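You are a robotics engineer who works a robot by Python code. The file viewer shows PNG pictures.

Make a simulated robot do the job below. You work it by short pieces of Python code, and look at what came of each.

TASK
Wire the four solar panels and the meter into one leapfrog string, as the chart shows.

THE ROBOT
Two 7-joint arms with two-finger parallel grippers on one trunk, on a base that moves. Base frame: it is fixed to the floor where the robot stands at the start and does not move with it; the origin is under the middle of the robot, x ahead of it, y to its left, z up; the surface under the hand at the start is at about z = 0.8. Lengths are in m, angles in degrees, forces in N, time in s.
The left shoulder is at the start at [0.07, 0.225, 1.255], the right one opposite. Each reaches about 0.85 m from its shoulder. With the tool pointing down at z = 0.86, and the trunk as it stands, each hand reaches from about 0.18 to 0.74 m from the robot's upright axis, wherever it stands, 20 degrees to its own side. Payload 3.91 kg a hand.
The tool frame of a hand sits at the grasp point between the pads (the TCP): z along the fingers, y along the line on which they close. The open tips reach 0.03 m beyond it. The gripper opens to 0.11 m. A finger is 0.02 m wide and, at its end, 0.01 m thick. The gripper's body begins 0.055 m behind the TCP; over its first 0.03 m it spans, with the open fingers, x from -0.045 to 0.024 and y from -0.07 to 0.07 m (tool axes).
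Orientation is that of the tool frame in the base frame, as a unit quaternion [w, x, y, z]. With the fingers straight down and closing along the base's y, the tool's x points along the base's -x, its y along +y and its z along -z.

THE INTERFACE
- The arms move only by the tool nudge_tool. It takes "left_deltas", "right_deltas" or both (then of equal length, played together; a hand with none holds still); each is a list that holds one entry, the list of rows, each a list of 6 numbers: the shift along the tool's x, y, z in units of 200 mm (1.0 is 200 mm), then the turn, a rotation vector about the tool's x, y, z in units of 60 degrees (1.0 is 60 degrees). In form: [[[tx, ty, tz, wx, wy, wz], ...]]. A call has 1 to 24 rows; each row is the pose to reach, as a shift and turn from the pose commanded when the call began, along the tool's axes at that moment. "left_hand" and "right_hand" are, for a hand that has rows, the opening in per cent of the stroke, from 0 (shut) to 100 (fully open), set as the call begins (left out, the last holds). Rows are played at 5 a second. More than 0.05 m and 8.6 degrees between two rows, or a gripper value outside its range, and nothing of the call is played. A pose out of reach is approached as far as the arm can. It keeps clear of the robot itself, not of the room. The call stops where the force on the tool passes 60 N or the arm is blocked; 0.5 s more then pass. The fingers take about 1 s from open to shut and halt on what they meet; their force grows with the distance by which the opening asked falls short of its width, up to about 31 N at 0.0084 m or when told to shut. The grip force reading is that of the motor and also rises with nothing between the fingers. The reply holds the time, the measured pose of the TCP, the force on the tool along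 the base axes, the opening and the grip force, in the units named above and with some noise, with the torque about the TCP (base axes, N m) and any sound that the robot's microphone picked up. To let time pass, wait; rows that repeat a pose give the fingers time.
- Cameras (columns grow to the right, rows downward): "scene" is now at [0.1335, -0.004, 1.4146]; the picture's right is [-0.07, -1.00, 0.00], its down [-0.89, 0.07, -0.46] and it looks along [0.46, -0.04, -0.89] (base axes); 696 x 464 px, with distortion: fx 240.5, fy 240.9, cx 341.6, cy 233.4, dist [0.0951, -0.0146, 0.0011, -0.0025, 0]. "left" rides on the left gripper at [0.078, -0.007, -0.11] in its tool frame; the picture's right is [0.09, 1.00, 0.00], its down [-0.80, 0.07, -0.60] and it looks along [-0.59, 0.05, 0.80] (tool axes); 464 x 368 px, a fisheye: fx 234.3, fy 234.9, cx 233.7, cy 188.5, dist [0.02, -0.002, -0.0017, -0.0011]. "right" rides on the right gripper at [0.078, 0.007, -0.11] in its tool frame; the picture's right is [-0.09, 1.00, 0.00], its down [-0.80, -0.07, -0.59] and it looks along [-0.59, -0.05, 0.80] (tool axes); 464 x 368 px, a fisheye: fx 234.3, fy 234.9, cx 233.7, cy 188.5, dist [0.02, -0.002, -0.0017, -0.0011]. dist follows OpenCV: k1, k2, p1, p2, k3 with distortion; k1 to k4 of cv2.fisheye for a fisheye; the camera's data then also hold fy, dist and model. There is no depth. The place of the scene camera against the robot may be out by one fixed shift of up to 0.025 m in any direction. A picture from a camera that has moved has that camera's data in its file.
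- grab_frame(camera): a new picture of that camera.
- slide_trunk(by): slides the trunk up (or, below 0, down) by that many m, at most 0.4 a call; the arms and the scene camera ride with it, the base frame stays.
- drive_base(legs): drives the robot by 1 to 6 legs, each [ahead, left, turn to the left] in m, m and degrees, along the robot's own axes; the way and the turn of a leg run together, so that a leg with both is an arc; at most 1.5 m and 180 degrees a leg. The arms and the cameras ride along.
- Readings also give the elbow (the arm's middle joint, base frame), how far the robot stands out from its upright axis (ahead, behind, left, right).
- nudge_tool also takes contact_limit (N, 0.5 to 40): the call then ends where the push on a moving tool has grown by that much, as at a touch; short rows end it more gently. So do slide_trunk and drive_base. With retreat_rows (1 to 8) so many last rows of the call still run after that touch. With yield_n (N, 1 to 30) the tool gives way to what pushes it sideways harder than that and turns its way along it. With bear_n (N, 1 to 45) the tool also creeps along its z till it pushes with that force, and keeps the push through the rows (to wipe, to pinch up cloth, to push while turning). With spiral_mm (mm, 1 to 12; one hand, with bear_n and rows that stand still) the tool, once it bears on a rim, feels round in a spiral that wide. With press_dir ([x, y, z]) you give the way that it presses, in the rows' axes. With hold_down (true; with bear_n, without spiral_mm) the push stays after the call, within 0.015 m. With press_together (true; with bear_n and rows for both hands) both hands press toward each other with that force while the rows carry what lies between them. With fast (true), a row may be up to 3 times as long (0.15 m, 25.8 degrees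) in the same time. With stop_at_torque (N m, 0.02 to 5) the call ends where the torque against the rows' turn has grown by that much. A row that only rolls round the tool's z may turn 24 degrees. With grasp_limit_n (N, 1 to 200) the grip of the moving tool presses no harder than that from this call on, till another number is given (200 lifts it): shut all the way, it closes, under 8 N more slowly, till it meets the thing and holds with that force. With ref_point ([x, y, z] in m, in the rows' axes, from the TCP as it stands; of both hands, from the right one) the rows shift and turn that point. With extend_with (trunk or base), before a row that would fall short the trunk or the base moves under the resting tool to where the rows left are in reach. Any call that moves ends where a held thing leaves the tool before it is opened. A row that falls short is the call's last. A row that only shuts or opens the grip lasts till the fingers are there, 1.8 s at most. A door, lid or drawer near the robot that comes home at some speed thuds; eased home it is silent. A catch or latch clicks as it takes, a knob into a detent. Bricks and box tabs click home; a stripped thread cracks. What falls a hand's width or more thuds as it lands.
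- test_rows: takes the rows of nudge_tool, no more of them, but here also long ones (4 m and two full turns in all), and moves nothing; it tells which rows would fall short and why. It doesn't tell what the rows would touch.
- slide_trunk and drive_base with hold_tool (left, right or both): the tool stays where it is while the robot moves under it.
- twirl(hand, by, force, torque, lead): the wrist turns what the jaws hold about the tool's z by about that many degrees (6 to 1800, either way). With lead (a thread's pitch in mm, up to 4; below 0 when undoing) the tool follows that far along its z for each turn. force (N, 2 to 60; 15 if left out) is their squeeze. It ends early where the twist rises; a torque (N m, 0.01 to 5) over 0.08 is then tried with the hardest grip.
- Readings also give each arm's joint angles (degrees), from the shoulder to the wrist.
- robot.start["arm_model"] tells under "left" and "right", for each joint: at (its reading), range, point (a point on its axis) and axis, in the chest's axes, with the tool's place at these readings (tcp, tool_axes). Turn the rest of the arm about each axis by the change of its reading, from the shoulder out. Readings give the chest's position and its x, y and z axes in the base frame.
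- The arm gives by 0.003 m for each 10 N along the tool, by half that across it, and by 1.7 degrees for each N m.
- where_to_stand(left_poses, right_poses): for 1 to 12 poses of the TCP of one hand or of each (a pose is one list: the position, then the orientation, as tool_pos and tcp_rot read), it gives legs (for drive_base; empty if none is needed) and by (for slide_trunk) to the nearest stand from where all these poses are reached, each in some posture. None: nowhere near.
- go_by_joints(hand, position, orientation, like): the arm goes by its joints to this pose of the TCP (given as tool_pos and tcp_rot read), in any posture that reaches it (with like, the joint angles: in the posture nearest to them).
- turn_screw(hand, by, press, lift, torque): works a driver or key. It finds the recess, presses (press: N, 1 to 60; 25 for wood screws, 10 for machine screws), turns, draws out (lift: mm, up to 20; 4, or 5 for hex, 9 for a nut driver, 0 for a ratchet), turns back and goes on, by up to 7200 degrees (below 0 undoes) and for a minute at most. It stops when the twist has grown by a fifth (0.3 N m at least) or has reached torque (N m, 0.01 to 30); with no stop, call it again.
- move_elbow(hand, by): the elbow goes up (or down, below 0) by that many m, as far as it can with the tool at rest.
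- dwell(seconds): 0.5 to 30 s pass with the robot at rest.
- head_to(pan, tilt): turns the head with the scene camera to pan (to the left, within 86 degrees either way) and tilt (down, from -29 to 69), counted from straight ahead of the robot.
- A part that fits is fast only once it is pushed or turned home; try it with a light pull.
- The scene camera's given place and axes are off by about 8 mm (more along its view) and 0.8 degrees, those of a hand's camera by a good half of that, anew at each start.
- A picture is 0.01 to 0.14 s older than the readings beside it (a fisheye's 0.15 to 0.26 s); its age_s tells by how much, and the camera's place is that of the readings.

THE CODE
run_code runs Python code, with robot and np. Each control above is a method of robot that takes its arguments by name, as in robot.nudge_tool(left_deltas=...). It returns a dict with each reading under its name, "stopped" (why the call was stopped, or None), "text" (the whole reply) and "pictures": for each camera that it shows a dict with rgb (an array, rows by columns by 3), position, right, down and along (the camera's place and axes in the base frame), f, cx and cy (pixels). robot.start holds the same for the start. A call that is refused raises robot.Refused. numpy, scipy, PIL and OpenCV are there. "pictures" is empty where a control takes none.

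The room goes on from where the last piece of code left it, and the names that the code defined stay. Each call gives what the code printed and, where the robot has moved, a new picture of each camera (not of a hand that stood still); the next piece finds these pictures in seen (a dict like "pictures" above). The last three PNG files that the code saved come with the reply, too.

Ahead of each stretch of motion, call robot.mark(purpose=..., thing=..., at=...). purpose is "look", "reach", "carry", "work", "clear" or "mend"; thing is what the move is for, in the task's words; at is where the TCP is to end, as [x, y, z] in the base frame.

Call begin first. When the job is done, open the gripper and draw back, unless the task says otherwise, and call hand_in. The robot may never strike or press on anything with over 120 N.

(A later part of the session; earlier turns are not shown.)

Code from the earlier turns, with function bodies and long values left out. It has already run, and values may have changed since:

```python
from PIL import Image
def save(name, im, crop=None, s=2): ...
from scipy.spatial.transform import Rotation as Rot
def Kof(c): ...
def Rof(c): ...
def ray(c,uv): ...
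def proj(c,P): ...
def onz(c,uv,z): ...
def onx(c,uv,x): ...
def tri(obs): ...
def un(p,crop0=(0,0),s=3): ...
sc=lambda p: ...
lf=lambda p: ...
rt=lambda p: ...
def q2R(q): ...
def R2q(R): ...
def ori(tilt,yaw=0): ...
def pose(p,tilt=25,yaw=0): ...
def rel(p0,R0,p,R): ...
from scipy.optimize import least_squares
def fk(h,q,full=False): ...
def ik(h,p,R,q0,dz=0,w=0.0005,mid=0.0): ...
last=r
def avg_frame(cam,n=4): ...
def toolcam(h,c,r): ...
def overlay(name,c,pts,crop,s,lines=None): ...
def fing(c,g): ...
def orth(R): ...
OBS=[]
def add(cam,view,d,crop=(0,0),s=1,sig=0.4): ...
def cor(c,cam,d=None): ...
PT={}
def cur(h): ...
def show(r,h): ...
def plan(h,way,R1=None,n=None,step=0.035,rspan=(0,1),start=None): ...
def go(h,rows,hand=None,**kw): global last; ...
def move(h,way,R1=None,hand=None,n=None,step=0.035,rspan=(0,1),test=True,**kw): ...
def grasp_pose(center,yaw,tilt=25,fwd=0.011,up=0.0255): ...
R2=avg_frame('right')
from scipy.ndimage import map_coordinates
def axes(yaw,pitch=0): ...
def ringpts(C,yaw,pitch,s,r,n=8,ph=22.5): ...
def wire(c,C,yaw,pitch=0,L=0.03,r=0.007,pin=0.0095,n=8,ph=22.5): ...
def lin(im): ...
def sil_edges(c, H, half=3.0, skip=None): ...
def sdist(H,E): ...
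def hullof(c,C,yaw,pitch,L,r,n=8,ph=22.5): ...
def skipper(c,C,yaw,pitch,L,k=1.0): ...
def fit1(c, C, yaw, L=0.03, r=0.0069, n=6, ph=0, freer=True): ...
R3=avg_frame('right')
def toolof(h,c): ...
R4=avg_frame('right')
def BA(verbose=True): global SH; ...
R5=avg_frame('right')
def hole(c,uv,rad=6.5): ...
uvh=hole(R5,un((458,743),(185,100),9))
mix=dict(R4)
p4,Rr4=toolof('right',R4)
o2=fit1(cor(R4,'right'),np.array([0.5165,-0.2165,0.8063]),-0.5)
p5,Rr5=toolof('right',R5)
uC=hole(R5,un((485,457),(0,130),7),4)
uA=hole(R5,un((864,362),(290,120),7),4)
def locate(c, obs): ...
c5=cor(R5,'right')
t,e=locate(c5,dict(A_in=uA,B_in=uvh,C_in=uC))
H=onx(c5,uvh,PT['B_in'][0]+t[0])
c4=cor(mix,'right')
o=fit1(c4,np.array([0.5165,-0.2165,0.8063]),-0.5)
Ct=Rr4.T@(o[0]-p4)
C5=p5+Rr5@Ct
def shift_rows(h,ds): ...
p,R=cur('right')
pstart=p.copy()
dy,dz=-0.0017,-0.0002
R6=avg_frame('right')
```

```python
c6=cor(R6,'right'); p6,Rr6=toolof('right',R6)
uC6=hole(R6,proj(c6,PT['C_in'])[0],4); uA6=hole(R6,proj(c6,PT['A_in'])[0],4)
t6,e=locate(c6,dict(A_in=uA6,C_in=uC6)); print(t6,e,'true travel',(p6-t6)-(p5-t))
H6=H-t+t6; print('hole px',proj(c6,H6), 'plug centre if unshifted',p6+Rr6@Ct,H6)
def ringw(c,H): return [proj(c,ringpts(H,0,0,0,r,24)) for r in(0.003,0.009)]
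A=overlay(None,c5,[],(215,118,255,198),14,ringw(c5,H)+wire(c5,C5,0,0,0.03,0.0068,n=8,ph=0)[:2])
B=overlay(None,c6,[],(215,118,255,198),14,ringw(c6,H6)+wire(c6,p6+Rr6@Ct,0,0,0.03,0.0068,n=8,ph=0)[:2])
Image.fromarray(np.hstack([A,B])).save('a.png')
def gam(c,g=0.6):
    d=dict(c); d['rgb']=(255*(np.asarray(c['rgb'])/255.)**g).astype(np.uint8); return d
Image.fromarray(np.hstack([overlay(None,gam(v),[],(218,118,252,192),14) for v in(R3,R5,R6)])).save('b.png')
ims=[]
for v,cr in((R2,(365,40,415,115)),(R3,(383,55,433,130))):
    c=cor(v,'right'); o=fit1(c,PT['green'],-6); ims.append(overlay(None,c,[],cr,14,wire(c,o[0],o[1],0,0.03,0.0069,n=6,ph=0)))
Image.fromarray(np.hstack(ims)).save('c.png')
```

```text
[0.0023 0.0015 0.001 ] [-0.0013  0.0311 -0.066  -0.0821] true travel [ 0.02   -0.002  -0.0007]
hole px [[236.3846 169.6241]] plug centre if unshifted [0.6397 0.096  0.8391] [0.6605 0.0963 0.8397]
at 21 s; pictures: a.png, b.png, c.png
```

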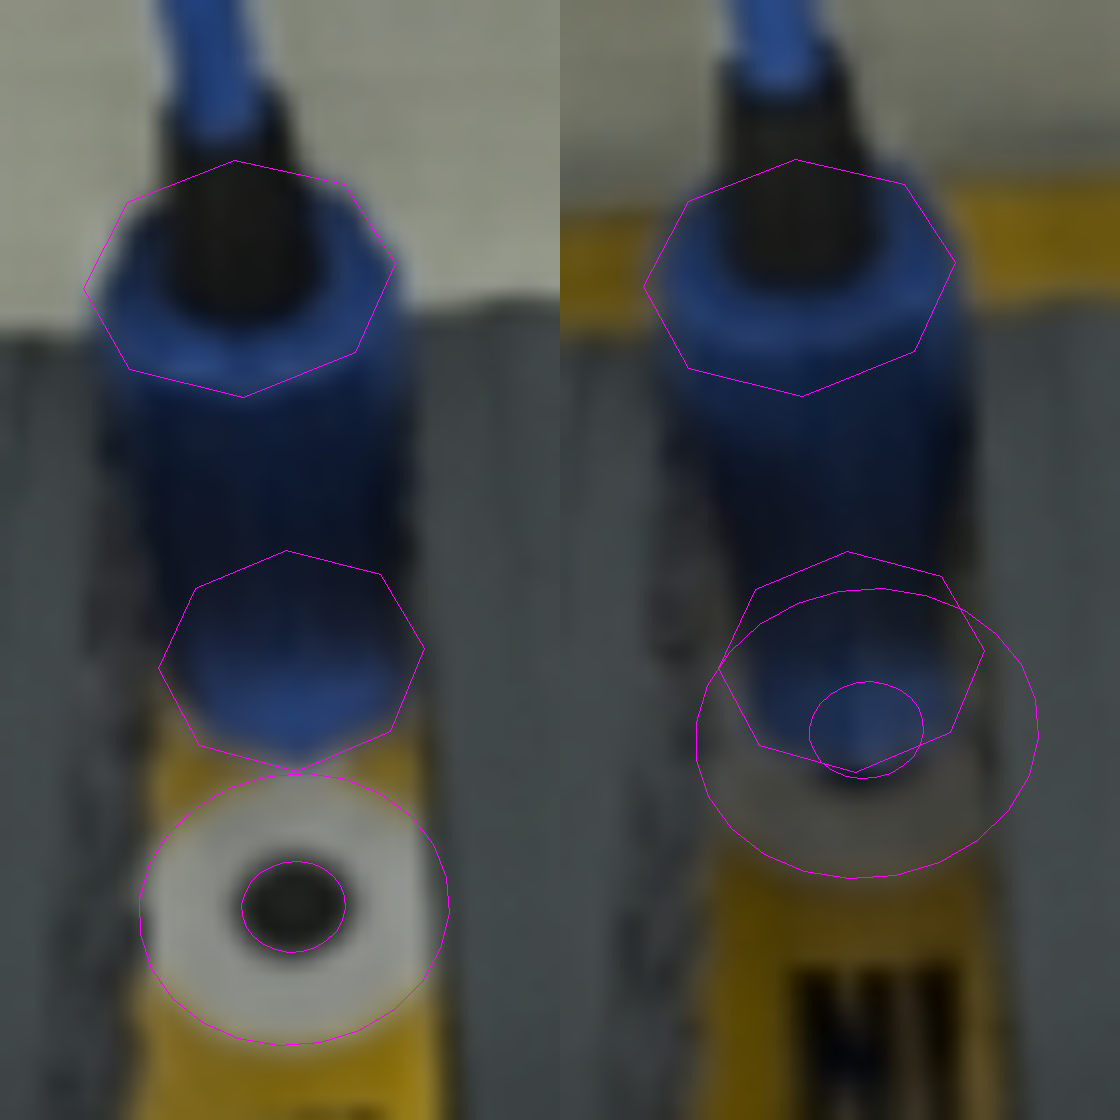

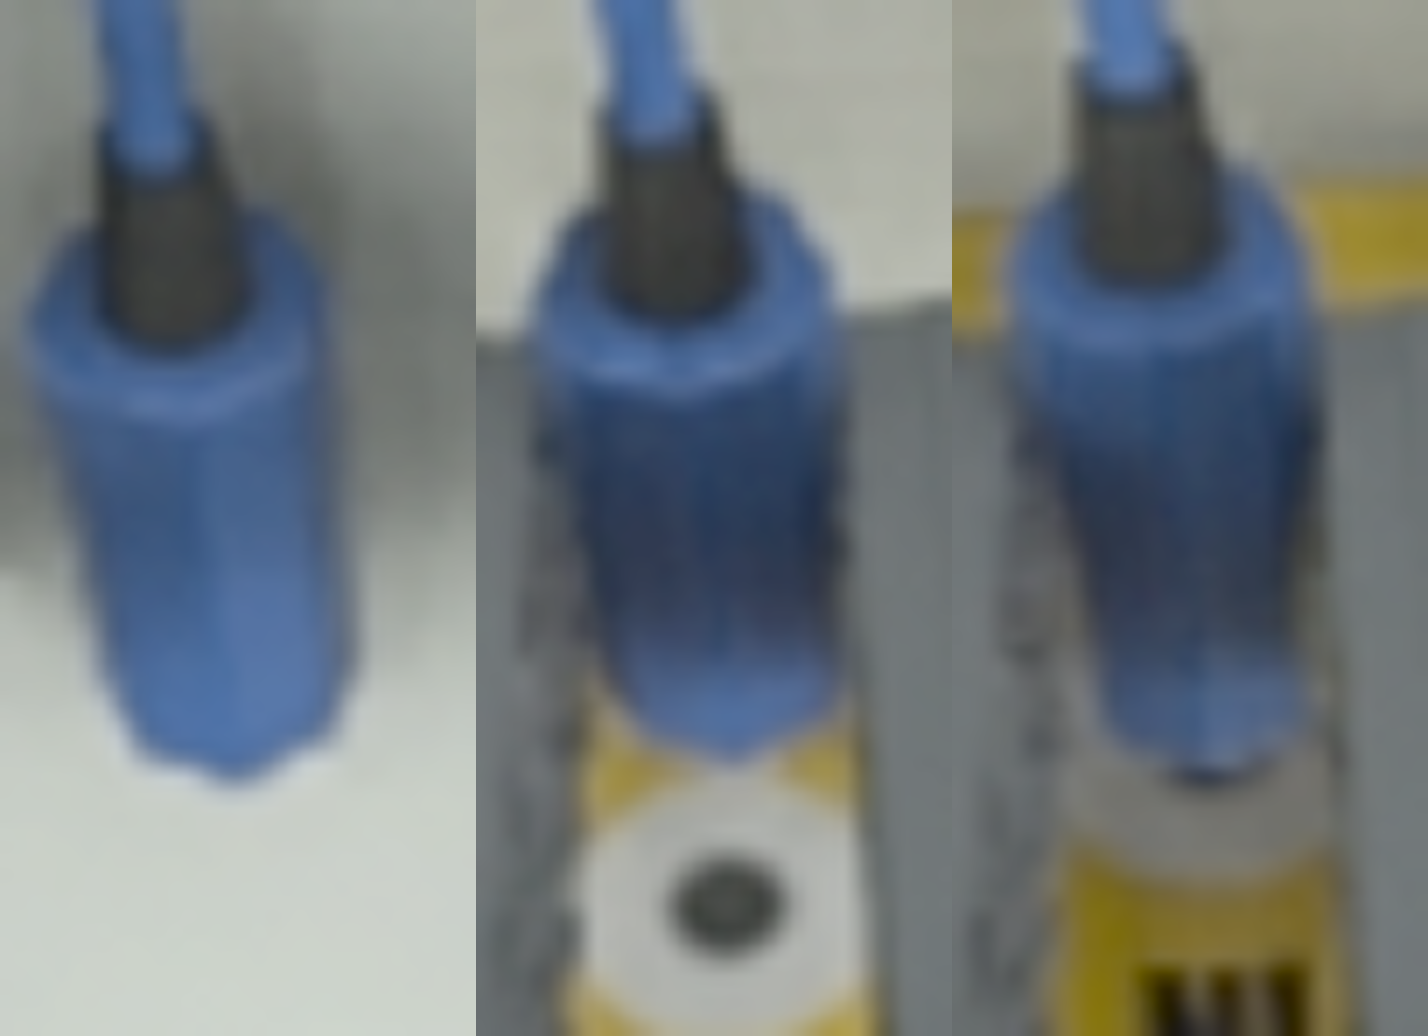

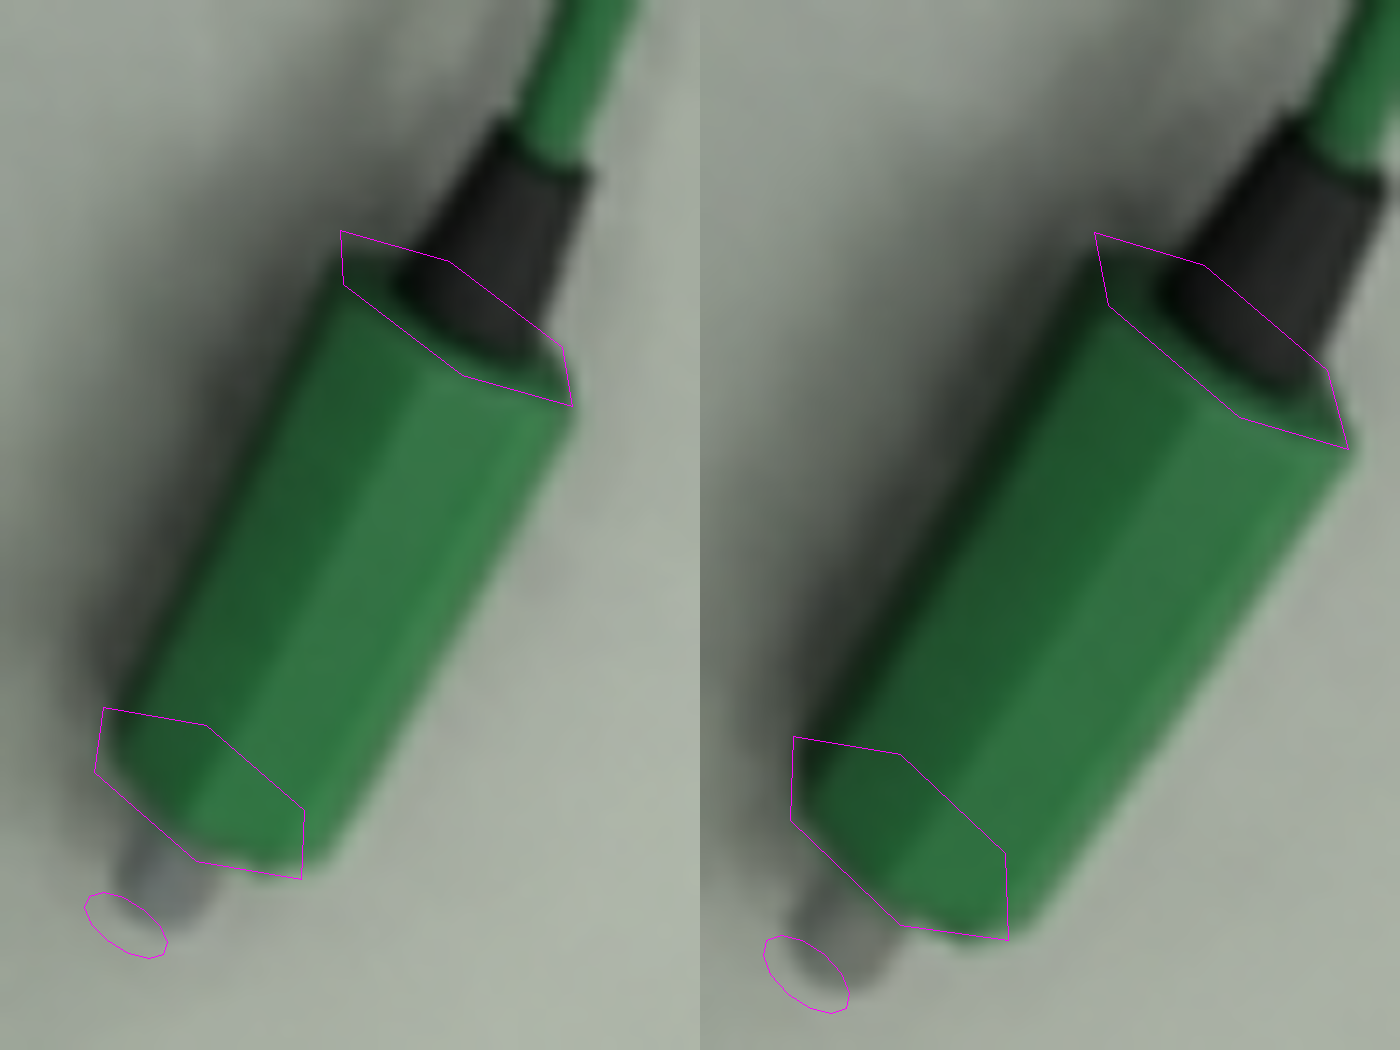

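```python
p,R=cur('right')
tip=p+R@Ct+np.array([0.024,0,0.0008])
def about(p,R,piv,Rw,d=(0,0,0)): return piv+Rw@(p-piv)+np.array(d,float), Rw@R
rows=[rel(p,R,*about(p,R,tip,Rot.from_euler('y',a,degrees=True).as_matrix())) for a in(1.2,2.4,3.5)]
rows+= [rows[-1]]*7
pd=(R.T@np.array([1.,0,0])).tolist()
robot.mark(purpose='work',thing="press the blue plug home in panel B's IN socket",at=(p+[0.006,0,0.002]).tolist())
go('right',rows,bear_n=12,press_dir=pd)
R7=avg_frame('right')
def state(h,v,keys,Hname):
    c=cor(v,h); obs={k:hole(v,proj(c,PT[k])[0],4) for k in keys}; t,e=locate(c,obs); p,R=toolof(h,v)
    print('shift',t,'res',e.round(2),'tool (socket frame)',p-t, 'hole - plug centre',PT[Hname]+t-(p+R@Ct)); return c,t,p,R
c7,t7,p7,Rr7=state('right',R7,['A_in','C_in'],'B_in')
Image.fromarray(np.hstack([overlay(None,gam(v),[],(218,118,252,192),14) for v in(R5,R6,R7)])).save('b.png')
```

```text
t 23.7 stopped None | pos [0.636, 0.0958, 0.8659] rot [0.184, 0.0, 0.983, -0.003] F [-8.4, -3.2, 1.0] T [-0.11, 0.19, -0.12] gap 0.0126 gf 30.6 q [73.8, -21.3, -88.3, 18.2, -59.8, -24.4, 122.3]
   > left_mean force: [-0.21, 0.02, 0.11]
   > right_mean force: [-11.02, -4.13, 0.12]
   > right joints allow a turn about the tool's z of: [120.0, 0.0]
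shift [0.0027 0.0005 0.0008] res [ 0.02 -0.32 -0.01  0.29] tool (socket frame) [0.6323 0.0956 0.8655] hole - plug centre [ 0.018  -0.0002 -0.0011]
at 24 s; pictures: scene, right, b.png
```

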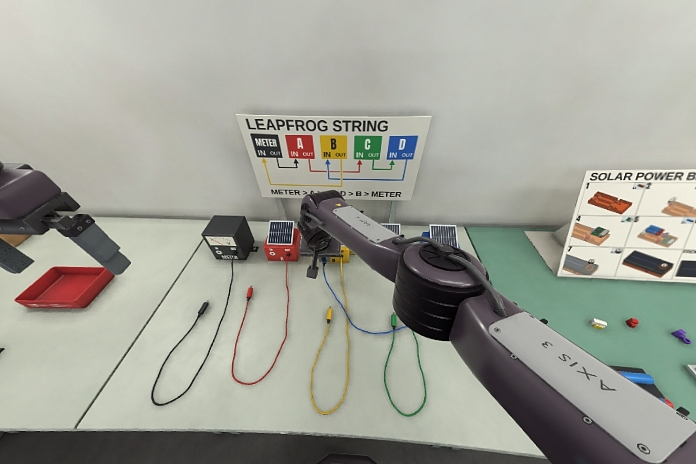

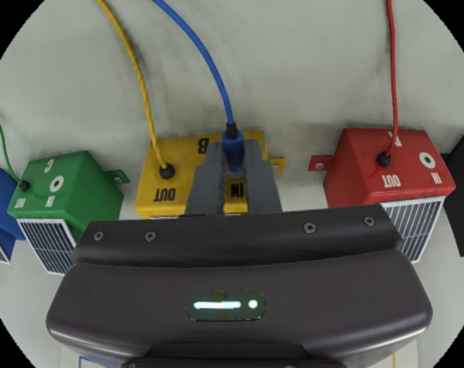

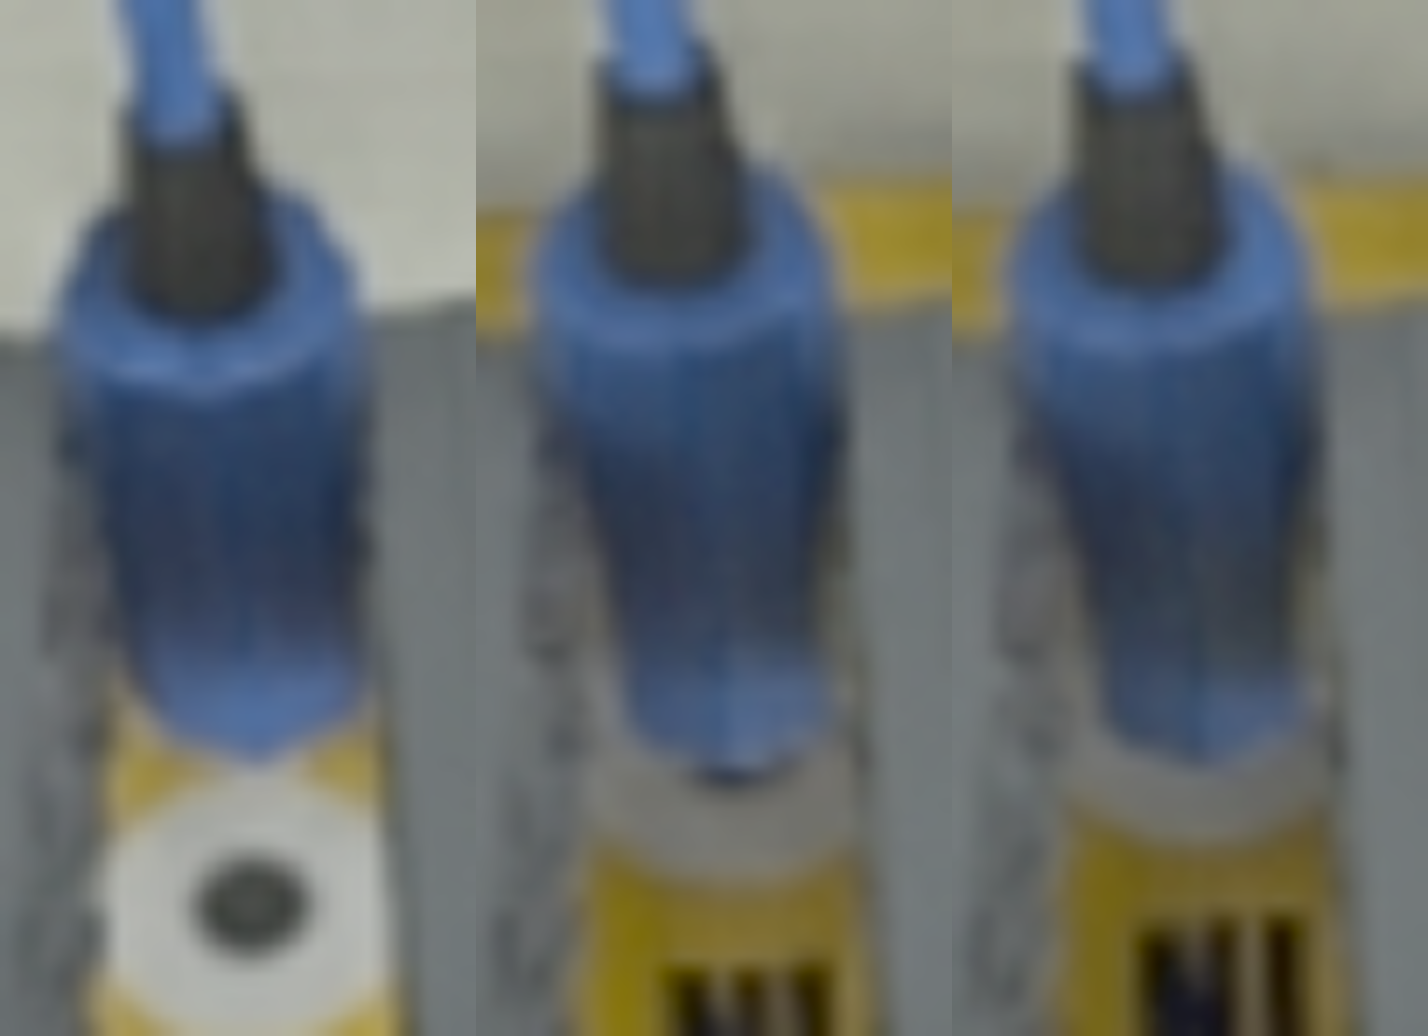

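```python
print(last['text'])
for d in(0.005,0.010,0.015,0.02):
    print(d,robot.test_rows(right_deltas=[shift_rows('right',[[d,0,0]])])['text'])
```

```text
t: 23.7
left_tool_pos: [0.3561, 0.3691, 1.1971]
left_tcp_rot: [-0.001, 0.0, 1.0, 0.0]
left_contact_force: [-0.2, -0.6, -0.1]
left_mean force: [-0.21, 0.02, 0.11]
left_torque: [-0.01, 0.0, -0.01]
left_finger_gap: 0.1098
left_gripper_force: 0.0
left_joint angles: [8.3, 137.0, 6.3, 120.0, -75.2, 47.4, 125.7]
left_elbow: [0.0555, 0.4276, 1.472]
right_tool_pos: [0.636, 0.0958, 0.8659]
right_tcp_rot: [0.184, 0.0, 0.983, -0.003]
right_contact_force: [-8.4, -3.2, 1.0]
right_mean force: [-11.02, -4.13, 0.12]
right_torque: [-0.11, 0.19, -0.12]
right_finger_gap: 0.0126
right_gripper_force: 30.6
right_joint angles: [73.8, -21.3, -88.3, 18.2, -59.8, -24.4, 122.3]
right_elbow: [0.3302, -0.0976, 1.178]
right joints allow a turn about the tool's z of: [120.0, 0.0]
trunk travel left (down, up): [-0.746, 0.194]
robot x, y, heading: [-0.0012, 0.0001, 0.0]
stands out: [0.657, 0.265, 0.51, 0.294]
chest position: [0.0032, 0.0027, 1.2522]
chest axes: [[1.0, 0.0, -0.0024], [0.0, 1.0, -0.0018], [0.0024, 0.0018, 1.0]]
head pan, tilt: [3.0, 45.0]
0.005 every row is in reach
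0.01 every row is in reach
0.015 every row is in reach
0.02 every row is in reach
at 24 s; pictures: scene
```

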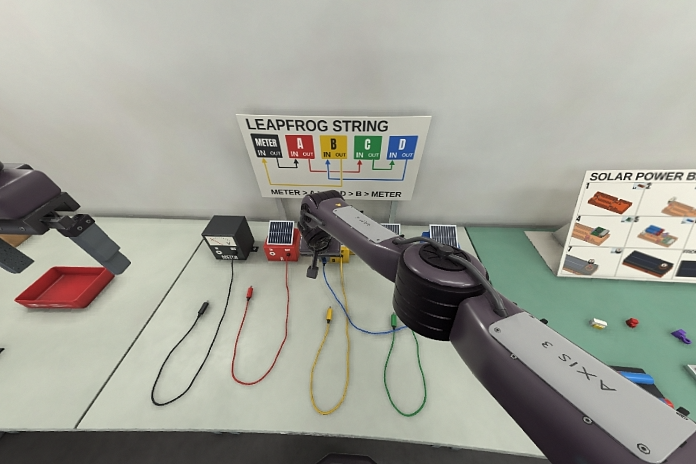

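```python
p,R=cur('right'); pd=(R.T@np.array([1.,0,0])).tolist()
go('right',shift_rows('right',[[0,-0.0007,0]]*9),bear_n=20,press_dir=pd)
R8=avg_frame('right'); c8,t8,p8,Rr8=state('right',R8,['A_in','C_in'],'B_in')
Image.fromarray(np.hstack([overlay(None,gam(v),[],(218,118,252,192),14) for v in(R6,R7,R8)])).save('b.png')
```

```text
t 25.9 stopped None | pos [0.6375, 0.0956, 0.8662] rot [0.176, -0.003, 0.984, -0.003] F [-20.5, -3.0, 2.3] T [-0.07, 0.5, -0.12] gap 0.0126 gf 31.1 q [71.8, -21.7, -74.9, 14.6, -56.9, -34.2, 110.6]
   > left_mean force: [-0.15, 0.03, -0.04]
   > right_mean force: [-17.95, -3.11, 2.19]
   > right joints allow a turn about the tool's z of: [120.0, 0.0]
   > heard: snap
shift [ 0.0005 -0.0003  0.0002] res [ 0.01  0.01 -0.   -0.02] tool (socket frame) [0.6353 0.0957 0.8658] hole - plug centre [ 0.0153 -0.0003 -0.0013]
at 26 s; pictures: scene, b.png
```

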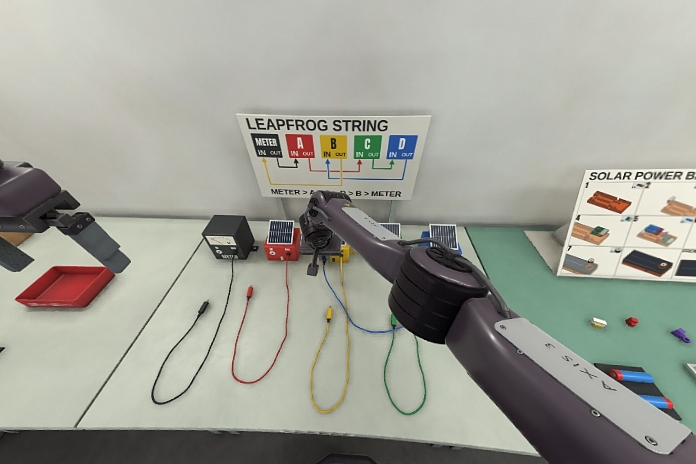

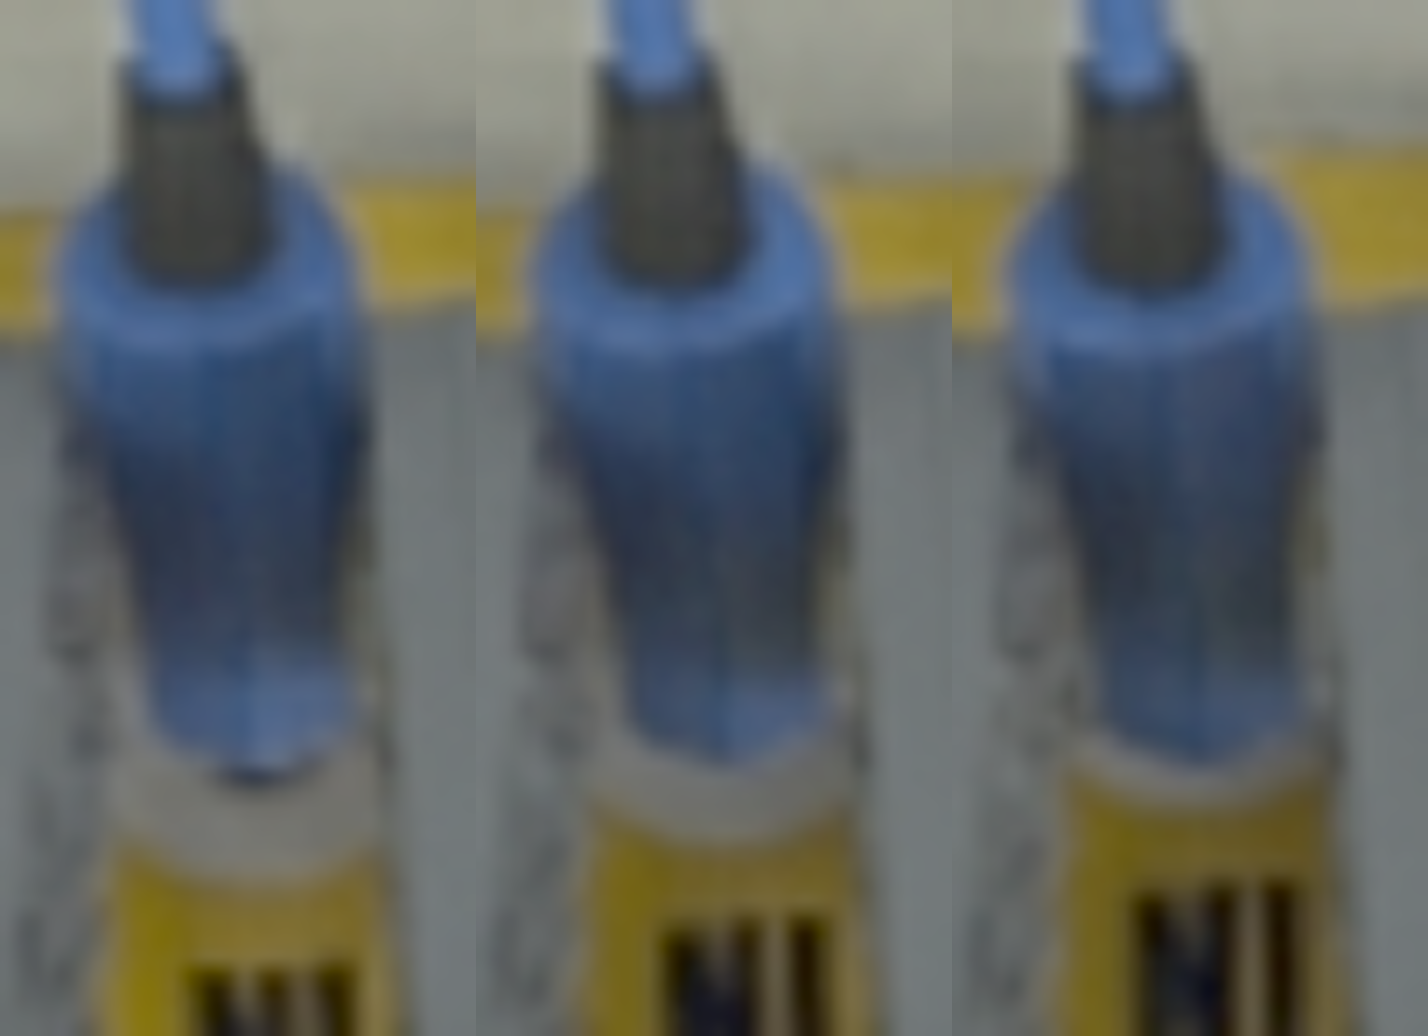

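```python
last=robot.dwell(seconds=0.5); show(last,'right')
def pull(h,target=2.5):
    F=np.array(last[h+'_mean force']); d=(F[0]-target)*0.00017
    p,R=cur(h); robot.mark(purpose='work',thing='light pull on the plug to check that it holds',at=(p+[d,0,0]).tolist())
    D=np.array([d,F[1]*0.00012,F[2]*0.0001])
    return go(h,shift_rows(h,[D*0.5,D,D,D,D]))
pull('right')
R9=avg_frame('right'); c9,t9,p9,Rr9=state('right',R9,['A_in','C_in'],'B_in')
Image.fromarray(np.hstack([overlay(None,gam(v),[],(218,118,252,192),14) for v in(R7,R8,R9)])).save('b.png')
```

```text
t 26.4 stopped None | pos [0.6375, 0.0956, 0.8662] rot [0.177, -0.001, 0.984, -0.002] F [-21.2, -4.0, 3.1] T [-0.07, 0.46, -0.11] gap 0.0126 gf 31.3 q [71.8, -21.7, -74.9, 14.6, -56.9, -34.2, 110.6]
   > left_mean force: [0.08, -0.06, -0.34]
   > right_mean force: [-20.92, -3.29, 2.89]
t 27.4 stopped None | pos [0.6373, 0.0956, 0.8661] rot [0.18, -0.002, 0.984, -0.003] F [-10.2, -1.5, -1.3] T [-0.08, 0.33, -0.07] gap 0.0126 gf 30.7 q [70.2, -18.4, -72.3, 21.2, -57.3, -38.5, 111.3]
   > left_mean force: [-0.1, 0.06, 0.19]
   > right_mean force: [-11.37, -1.91, -1.2]
   > right joints allow a turn about the tool's z of: [110.0, -30.0]
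shift [0.0017 0.0004 0.0006] res [ 0.01  0.16 -0.05 -0.21] tool (socket frame) [0.6352 0.0953 0.8658] hole - plug centre [ 0.0153  0.0001 -0.0013]
at 27 s; pictures: scene, b.png
```

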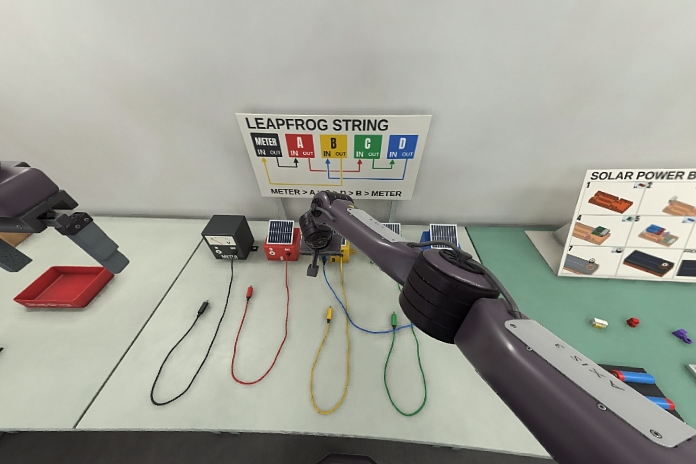

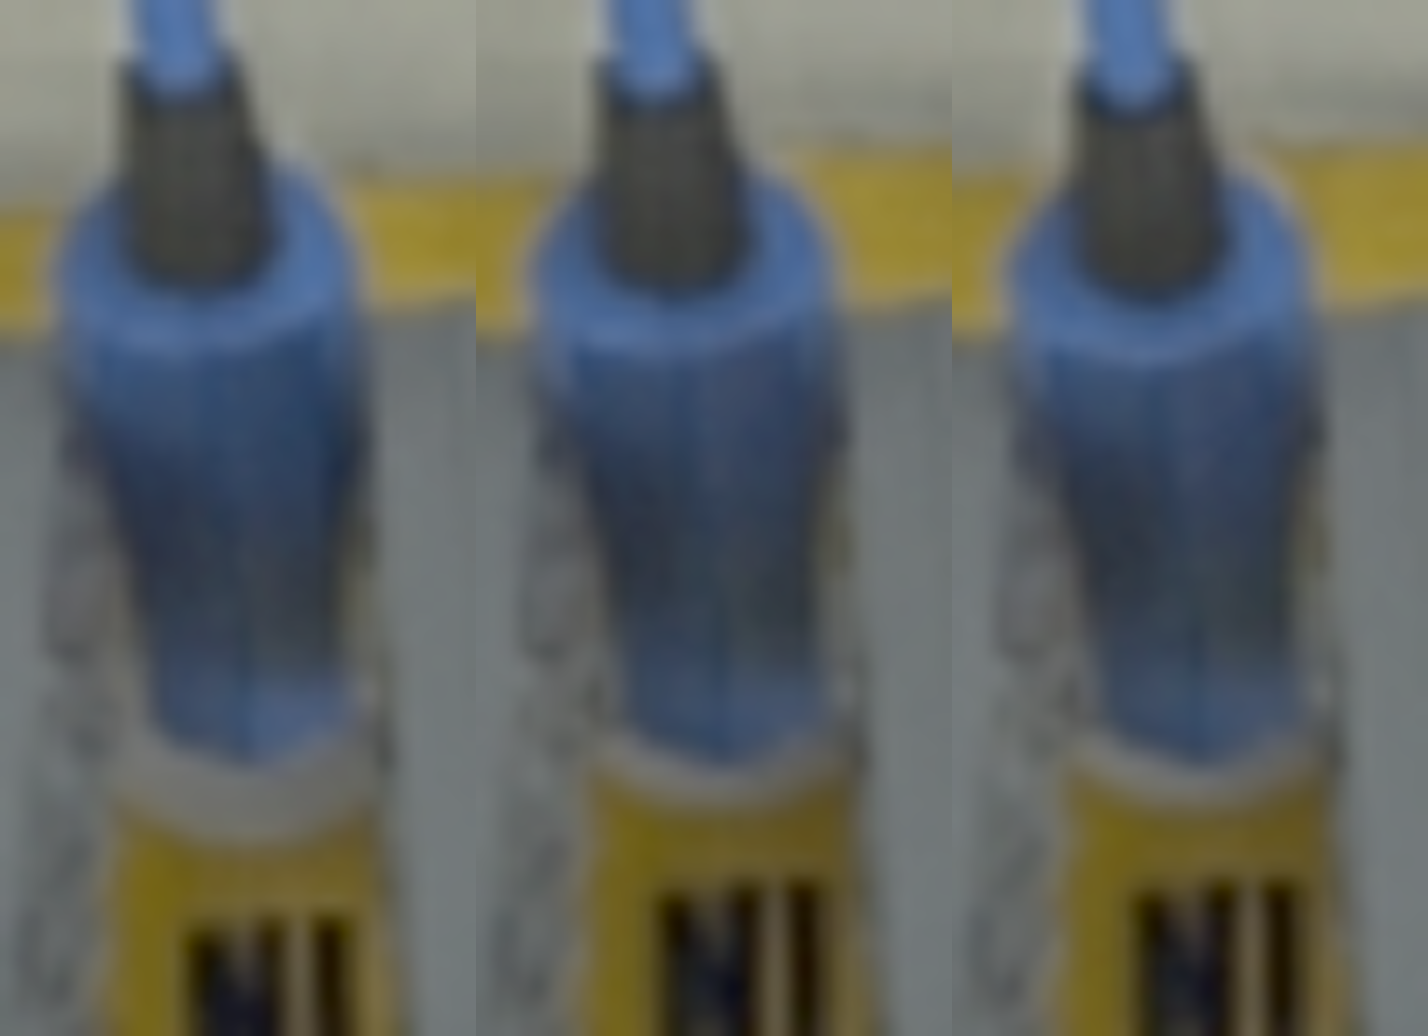

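```python
D=np.array([-0.0048,0,0.0005])
go('right',shift_rows('right',[D*0.5,D,D,D,D,D]))
R9=avg_frame('right'); c9,t9,p9,Rr9=state('right',R9,['A_in','C_in'],'B_in')
Image.fromarray(np.hstack([overlay(None,gam(v),[],(218,118,252,192),14) for v in(R7,R8,R9)])).save('b.png')
```

```text
t 28.7 stopped None | pos [0.637, 0.0955, 0.866] rot [0.186, -0.002, 0.983, 0.0] F [-2.7, 0.9, -2.2] T [-0.03, 0.13, -0.01] gap 0.0126 gf 31.3 q [69.7, -16.6, -73.1, 25.0, -57.8, -39.2, 113.4]
   > left_mean force: [0.28, -0.04, -0.25]
   > right_mean force: [-2.33, 0.8, -2.05]
   > right joints allow a turn about the tool's z of: [110.0, -70.0]
shift [0.0012 0.0004 0.0004] res [ 0.01  0.02 -0.03 -0.05] tool (socket frame) [0.6349 0.0954 0.8656] hole - plug centre [ 0.0153 -0.0001 -0.0012]
at 29 s; pictures: scene, b.png
```

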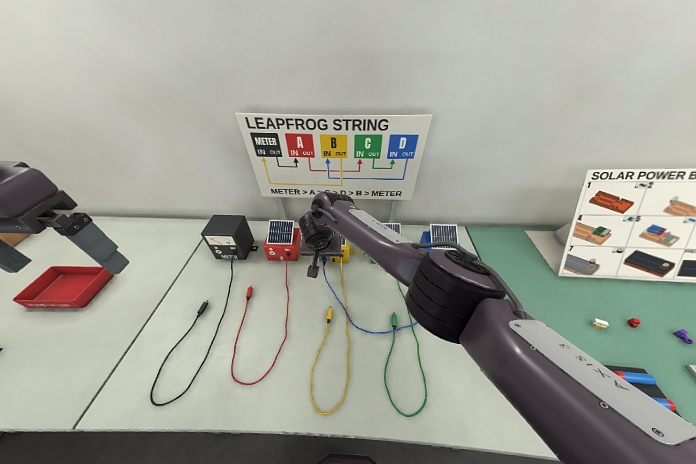

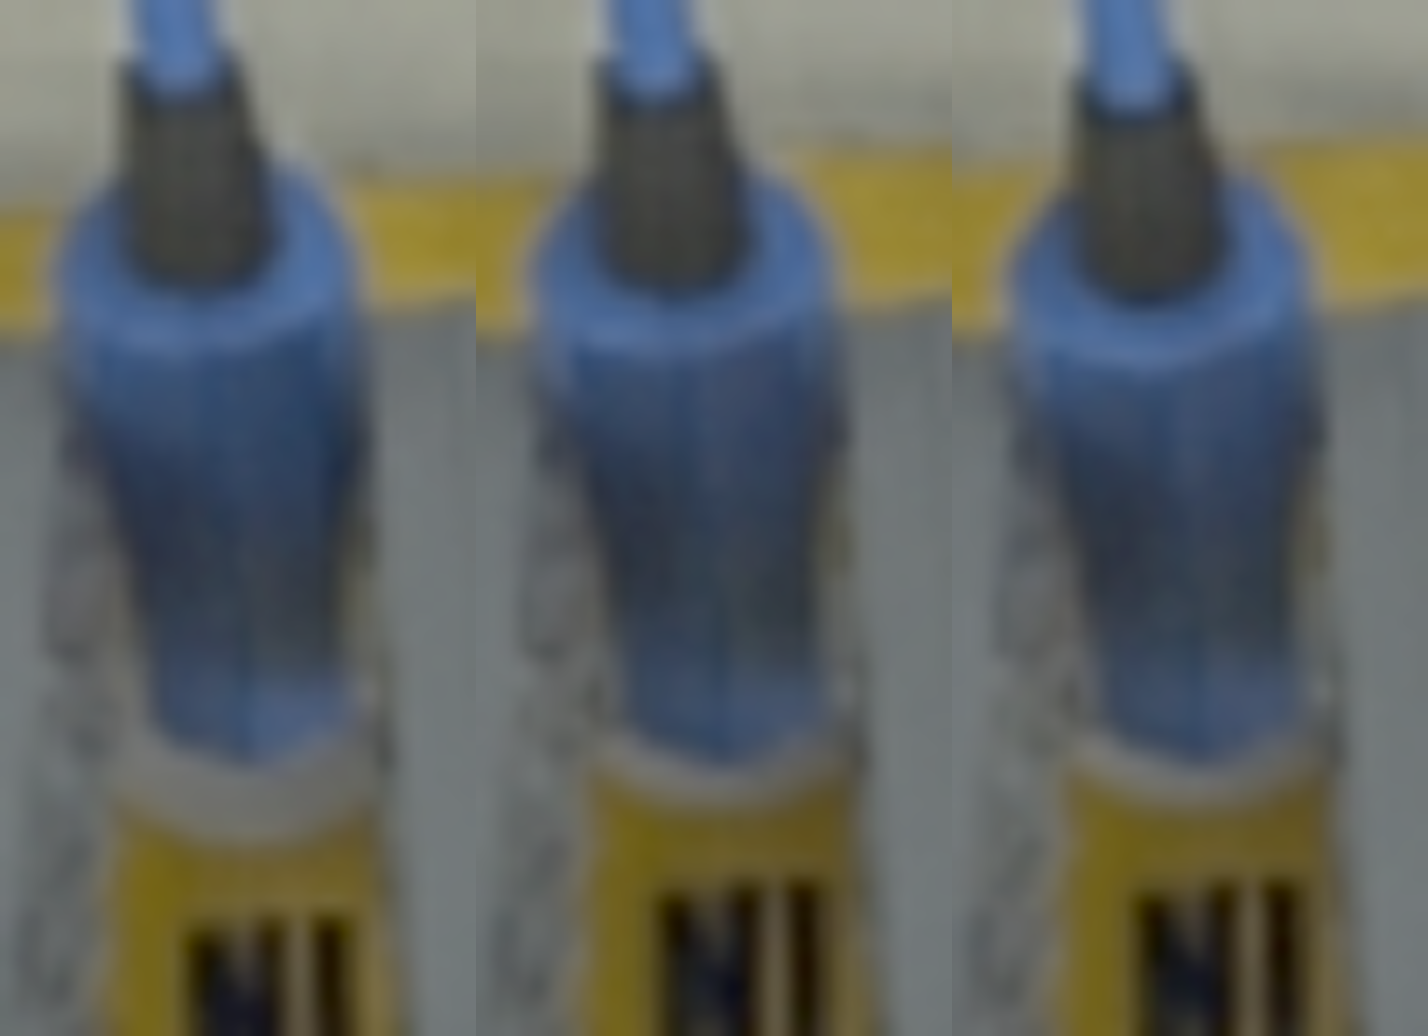

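```python
def pull(h,n=8,f=3):
    p,R=cur(h); robot.mark(purpose='work',thing='light pull on the plug to check that it holds',at=p.tolist())
    return go(h,[[0.]*6]*n,bear_n=f,press_dir=(R.T@np.array([-1.,0,0])).tolist())
pull('right',6)
R9=avg_frame('right'); c9,t9,p9,Rr9=state('right',R9,['A_in','C_in'],'B_in')
Image.fromarray(np.hstack([overlay(None,gam(v),[],(218,118,252,192),14) for v in(R7,R8,R9)])).save('b.png')
```

```text
t 30.2 stopped None | pos [0.6378, 0.0945, 0.8661] rot [0.189, -0.002, 0.982, 0.0] F [3.4, 3.0, -2.7] T [0.08, 0.01, 0.05] gap 0.0126 gf 31.2 q [69.3, -15.7, -73.4, 27.0, -57.9, -39.7, 114.2]
   > left_mean force: [0.15, -0.04, 0.06]
   > right_mean force: [2.82, 2.44, -2.93]
   > right joints allow a turn about the tool's z of: [120.0, -100.0]
shift [0.0007 0.0006 0.0006] res [-0.    0.26 -0.05 -0.29] tool (socket frame) [0.6347 0.0949 0.8655] hole - plug centre [ 0.0154  0.0004 -0.0012]
at 30 s; pictures: scene, b.png
```

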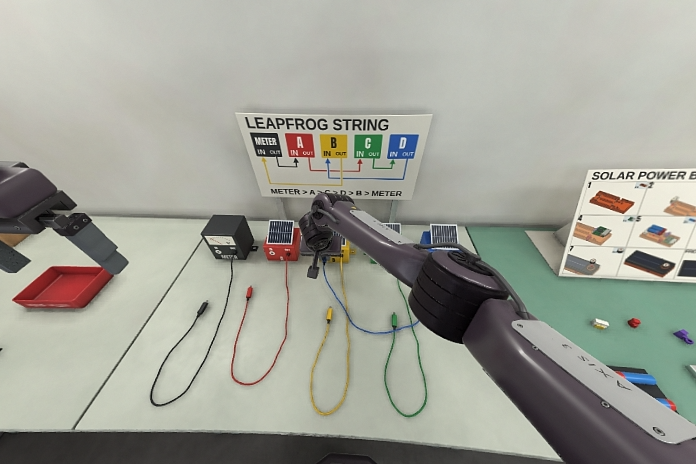

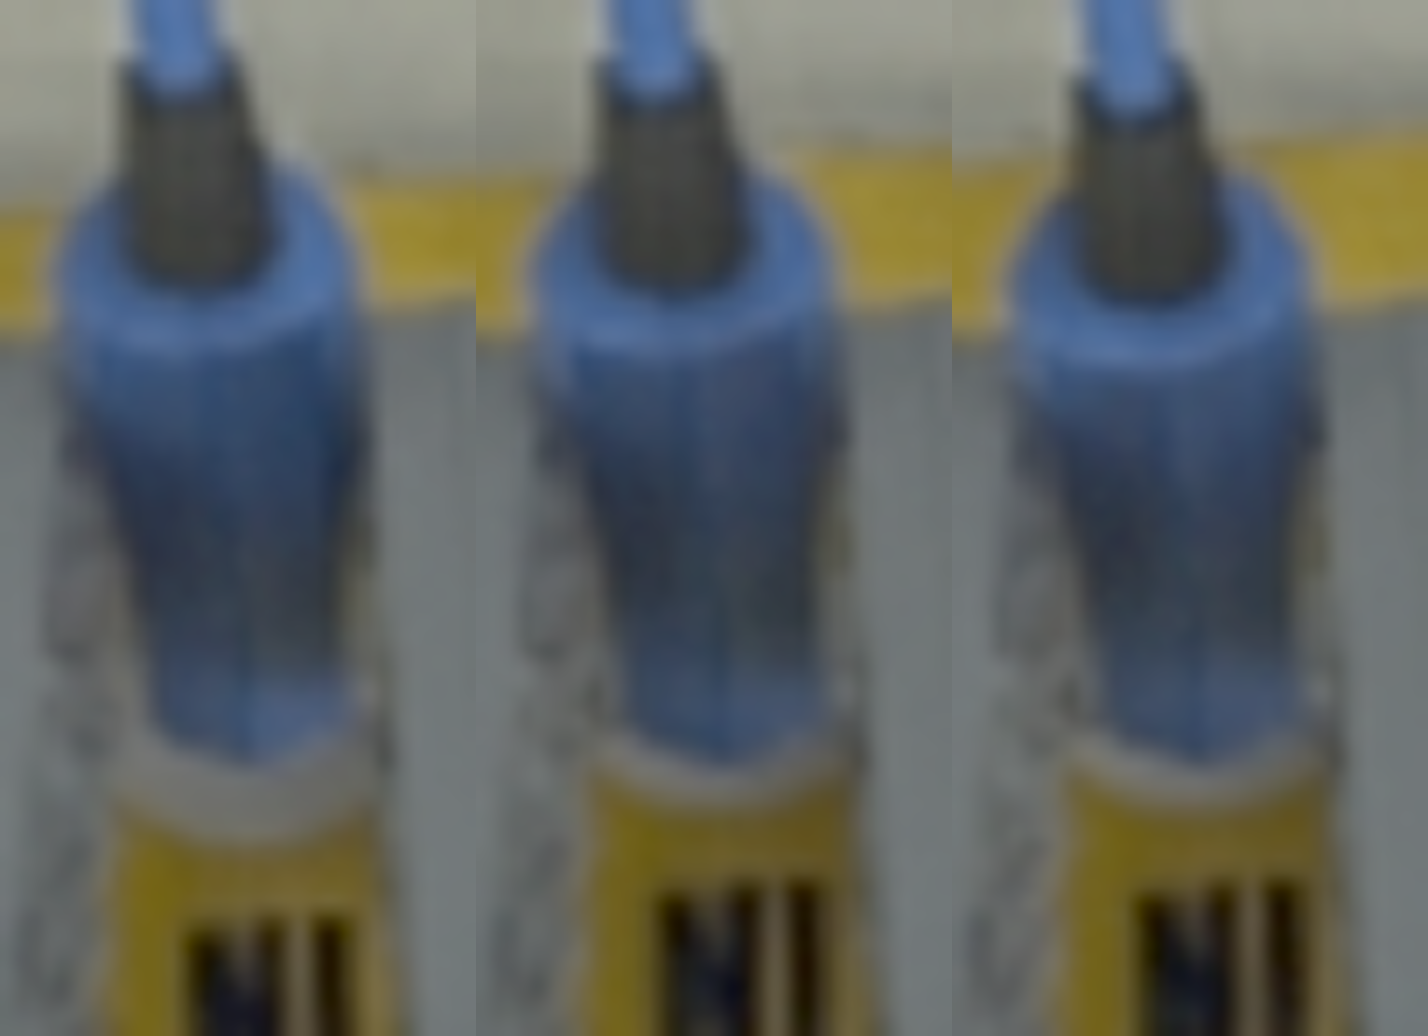

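```python
def release(h):
    p,R=cur(h); F=np.array(last[h+'_mean force'])
    return go(h,shift_rows(h,[F*[0.0003,0.00015,0.00015]]*4),hand=28)
def grasp_pose(center,yaw,tilt=25,fwd=0.010,up=0.0258):
    d=np.array([np.cos(np.radians(yaw)),np.sin(np.radians(yaw)),0]); return np.array(center)-fwd*d+[0,0,up], ori(tilt,yaw)
p,R=cur('right')
robot.mark(purpose='clear',thing='blue plug, seated in panel B',at=(p+[-0.015,0,0.04]).tolist())
release('right')
if last['right_finger_gap']>0.025:
    gp,gR=grasp_pose(PT['green'],-6); hv=gp+[-0.003,0,0.025]; p,R=cur('right')
    robot.mark(purpose='reach',thing='green plug of panel C',at=gp.tolist())
    move('right',[p+[-0.02,0,0.06],[0.53,0.0,0.94],hv+[0,0,0.05],hv],gR,rspan=(0.15,0.9))
    G1=avg_frame('right'); save('a.png',G1,(170,60,300,230),7)
    S3=avg_frame('scene'); save('b.png',S3,(140,200,520,430),4)
```

```text
t 32.0 stopped None | pos [0.6361, 0.0931, 0.8661] rot [0.189, -0.002, 0.982, 0.0] F [0.8, 0.4, -0.3] T [0.01, 0.01, 0.01] gap 0.0302 gf 0.0 q [69.3, -15.3, -73.4, 27.7, -58.4, -39.9, 114.7]
   > left_mean force: [-0.03, 0.17, 0.06]
   > right_mean force: [0.27, 0.06, -0.25]
   > right joints allow a turn about the tool's z of: [120.0, -120.0]
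t 35.7 stopped None | pos [0.4568, -0.1084, 0.8583] rot [0.217, 0.051, 0.975, -0.011] F [0.5, 0.0, 0.5] T [0.02, 0.0, 0.0] gap 0.0302 gf 0.0 q [73.9, 34.6, -100.6, 108.9, -68.9, -43.4, 165.7]
   > right joints allow a turn about the tool's z of: [10.0, -360.0]
at 36 s; pictures: scene, right, a.png, b.png
```

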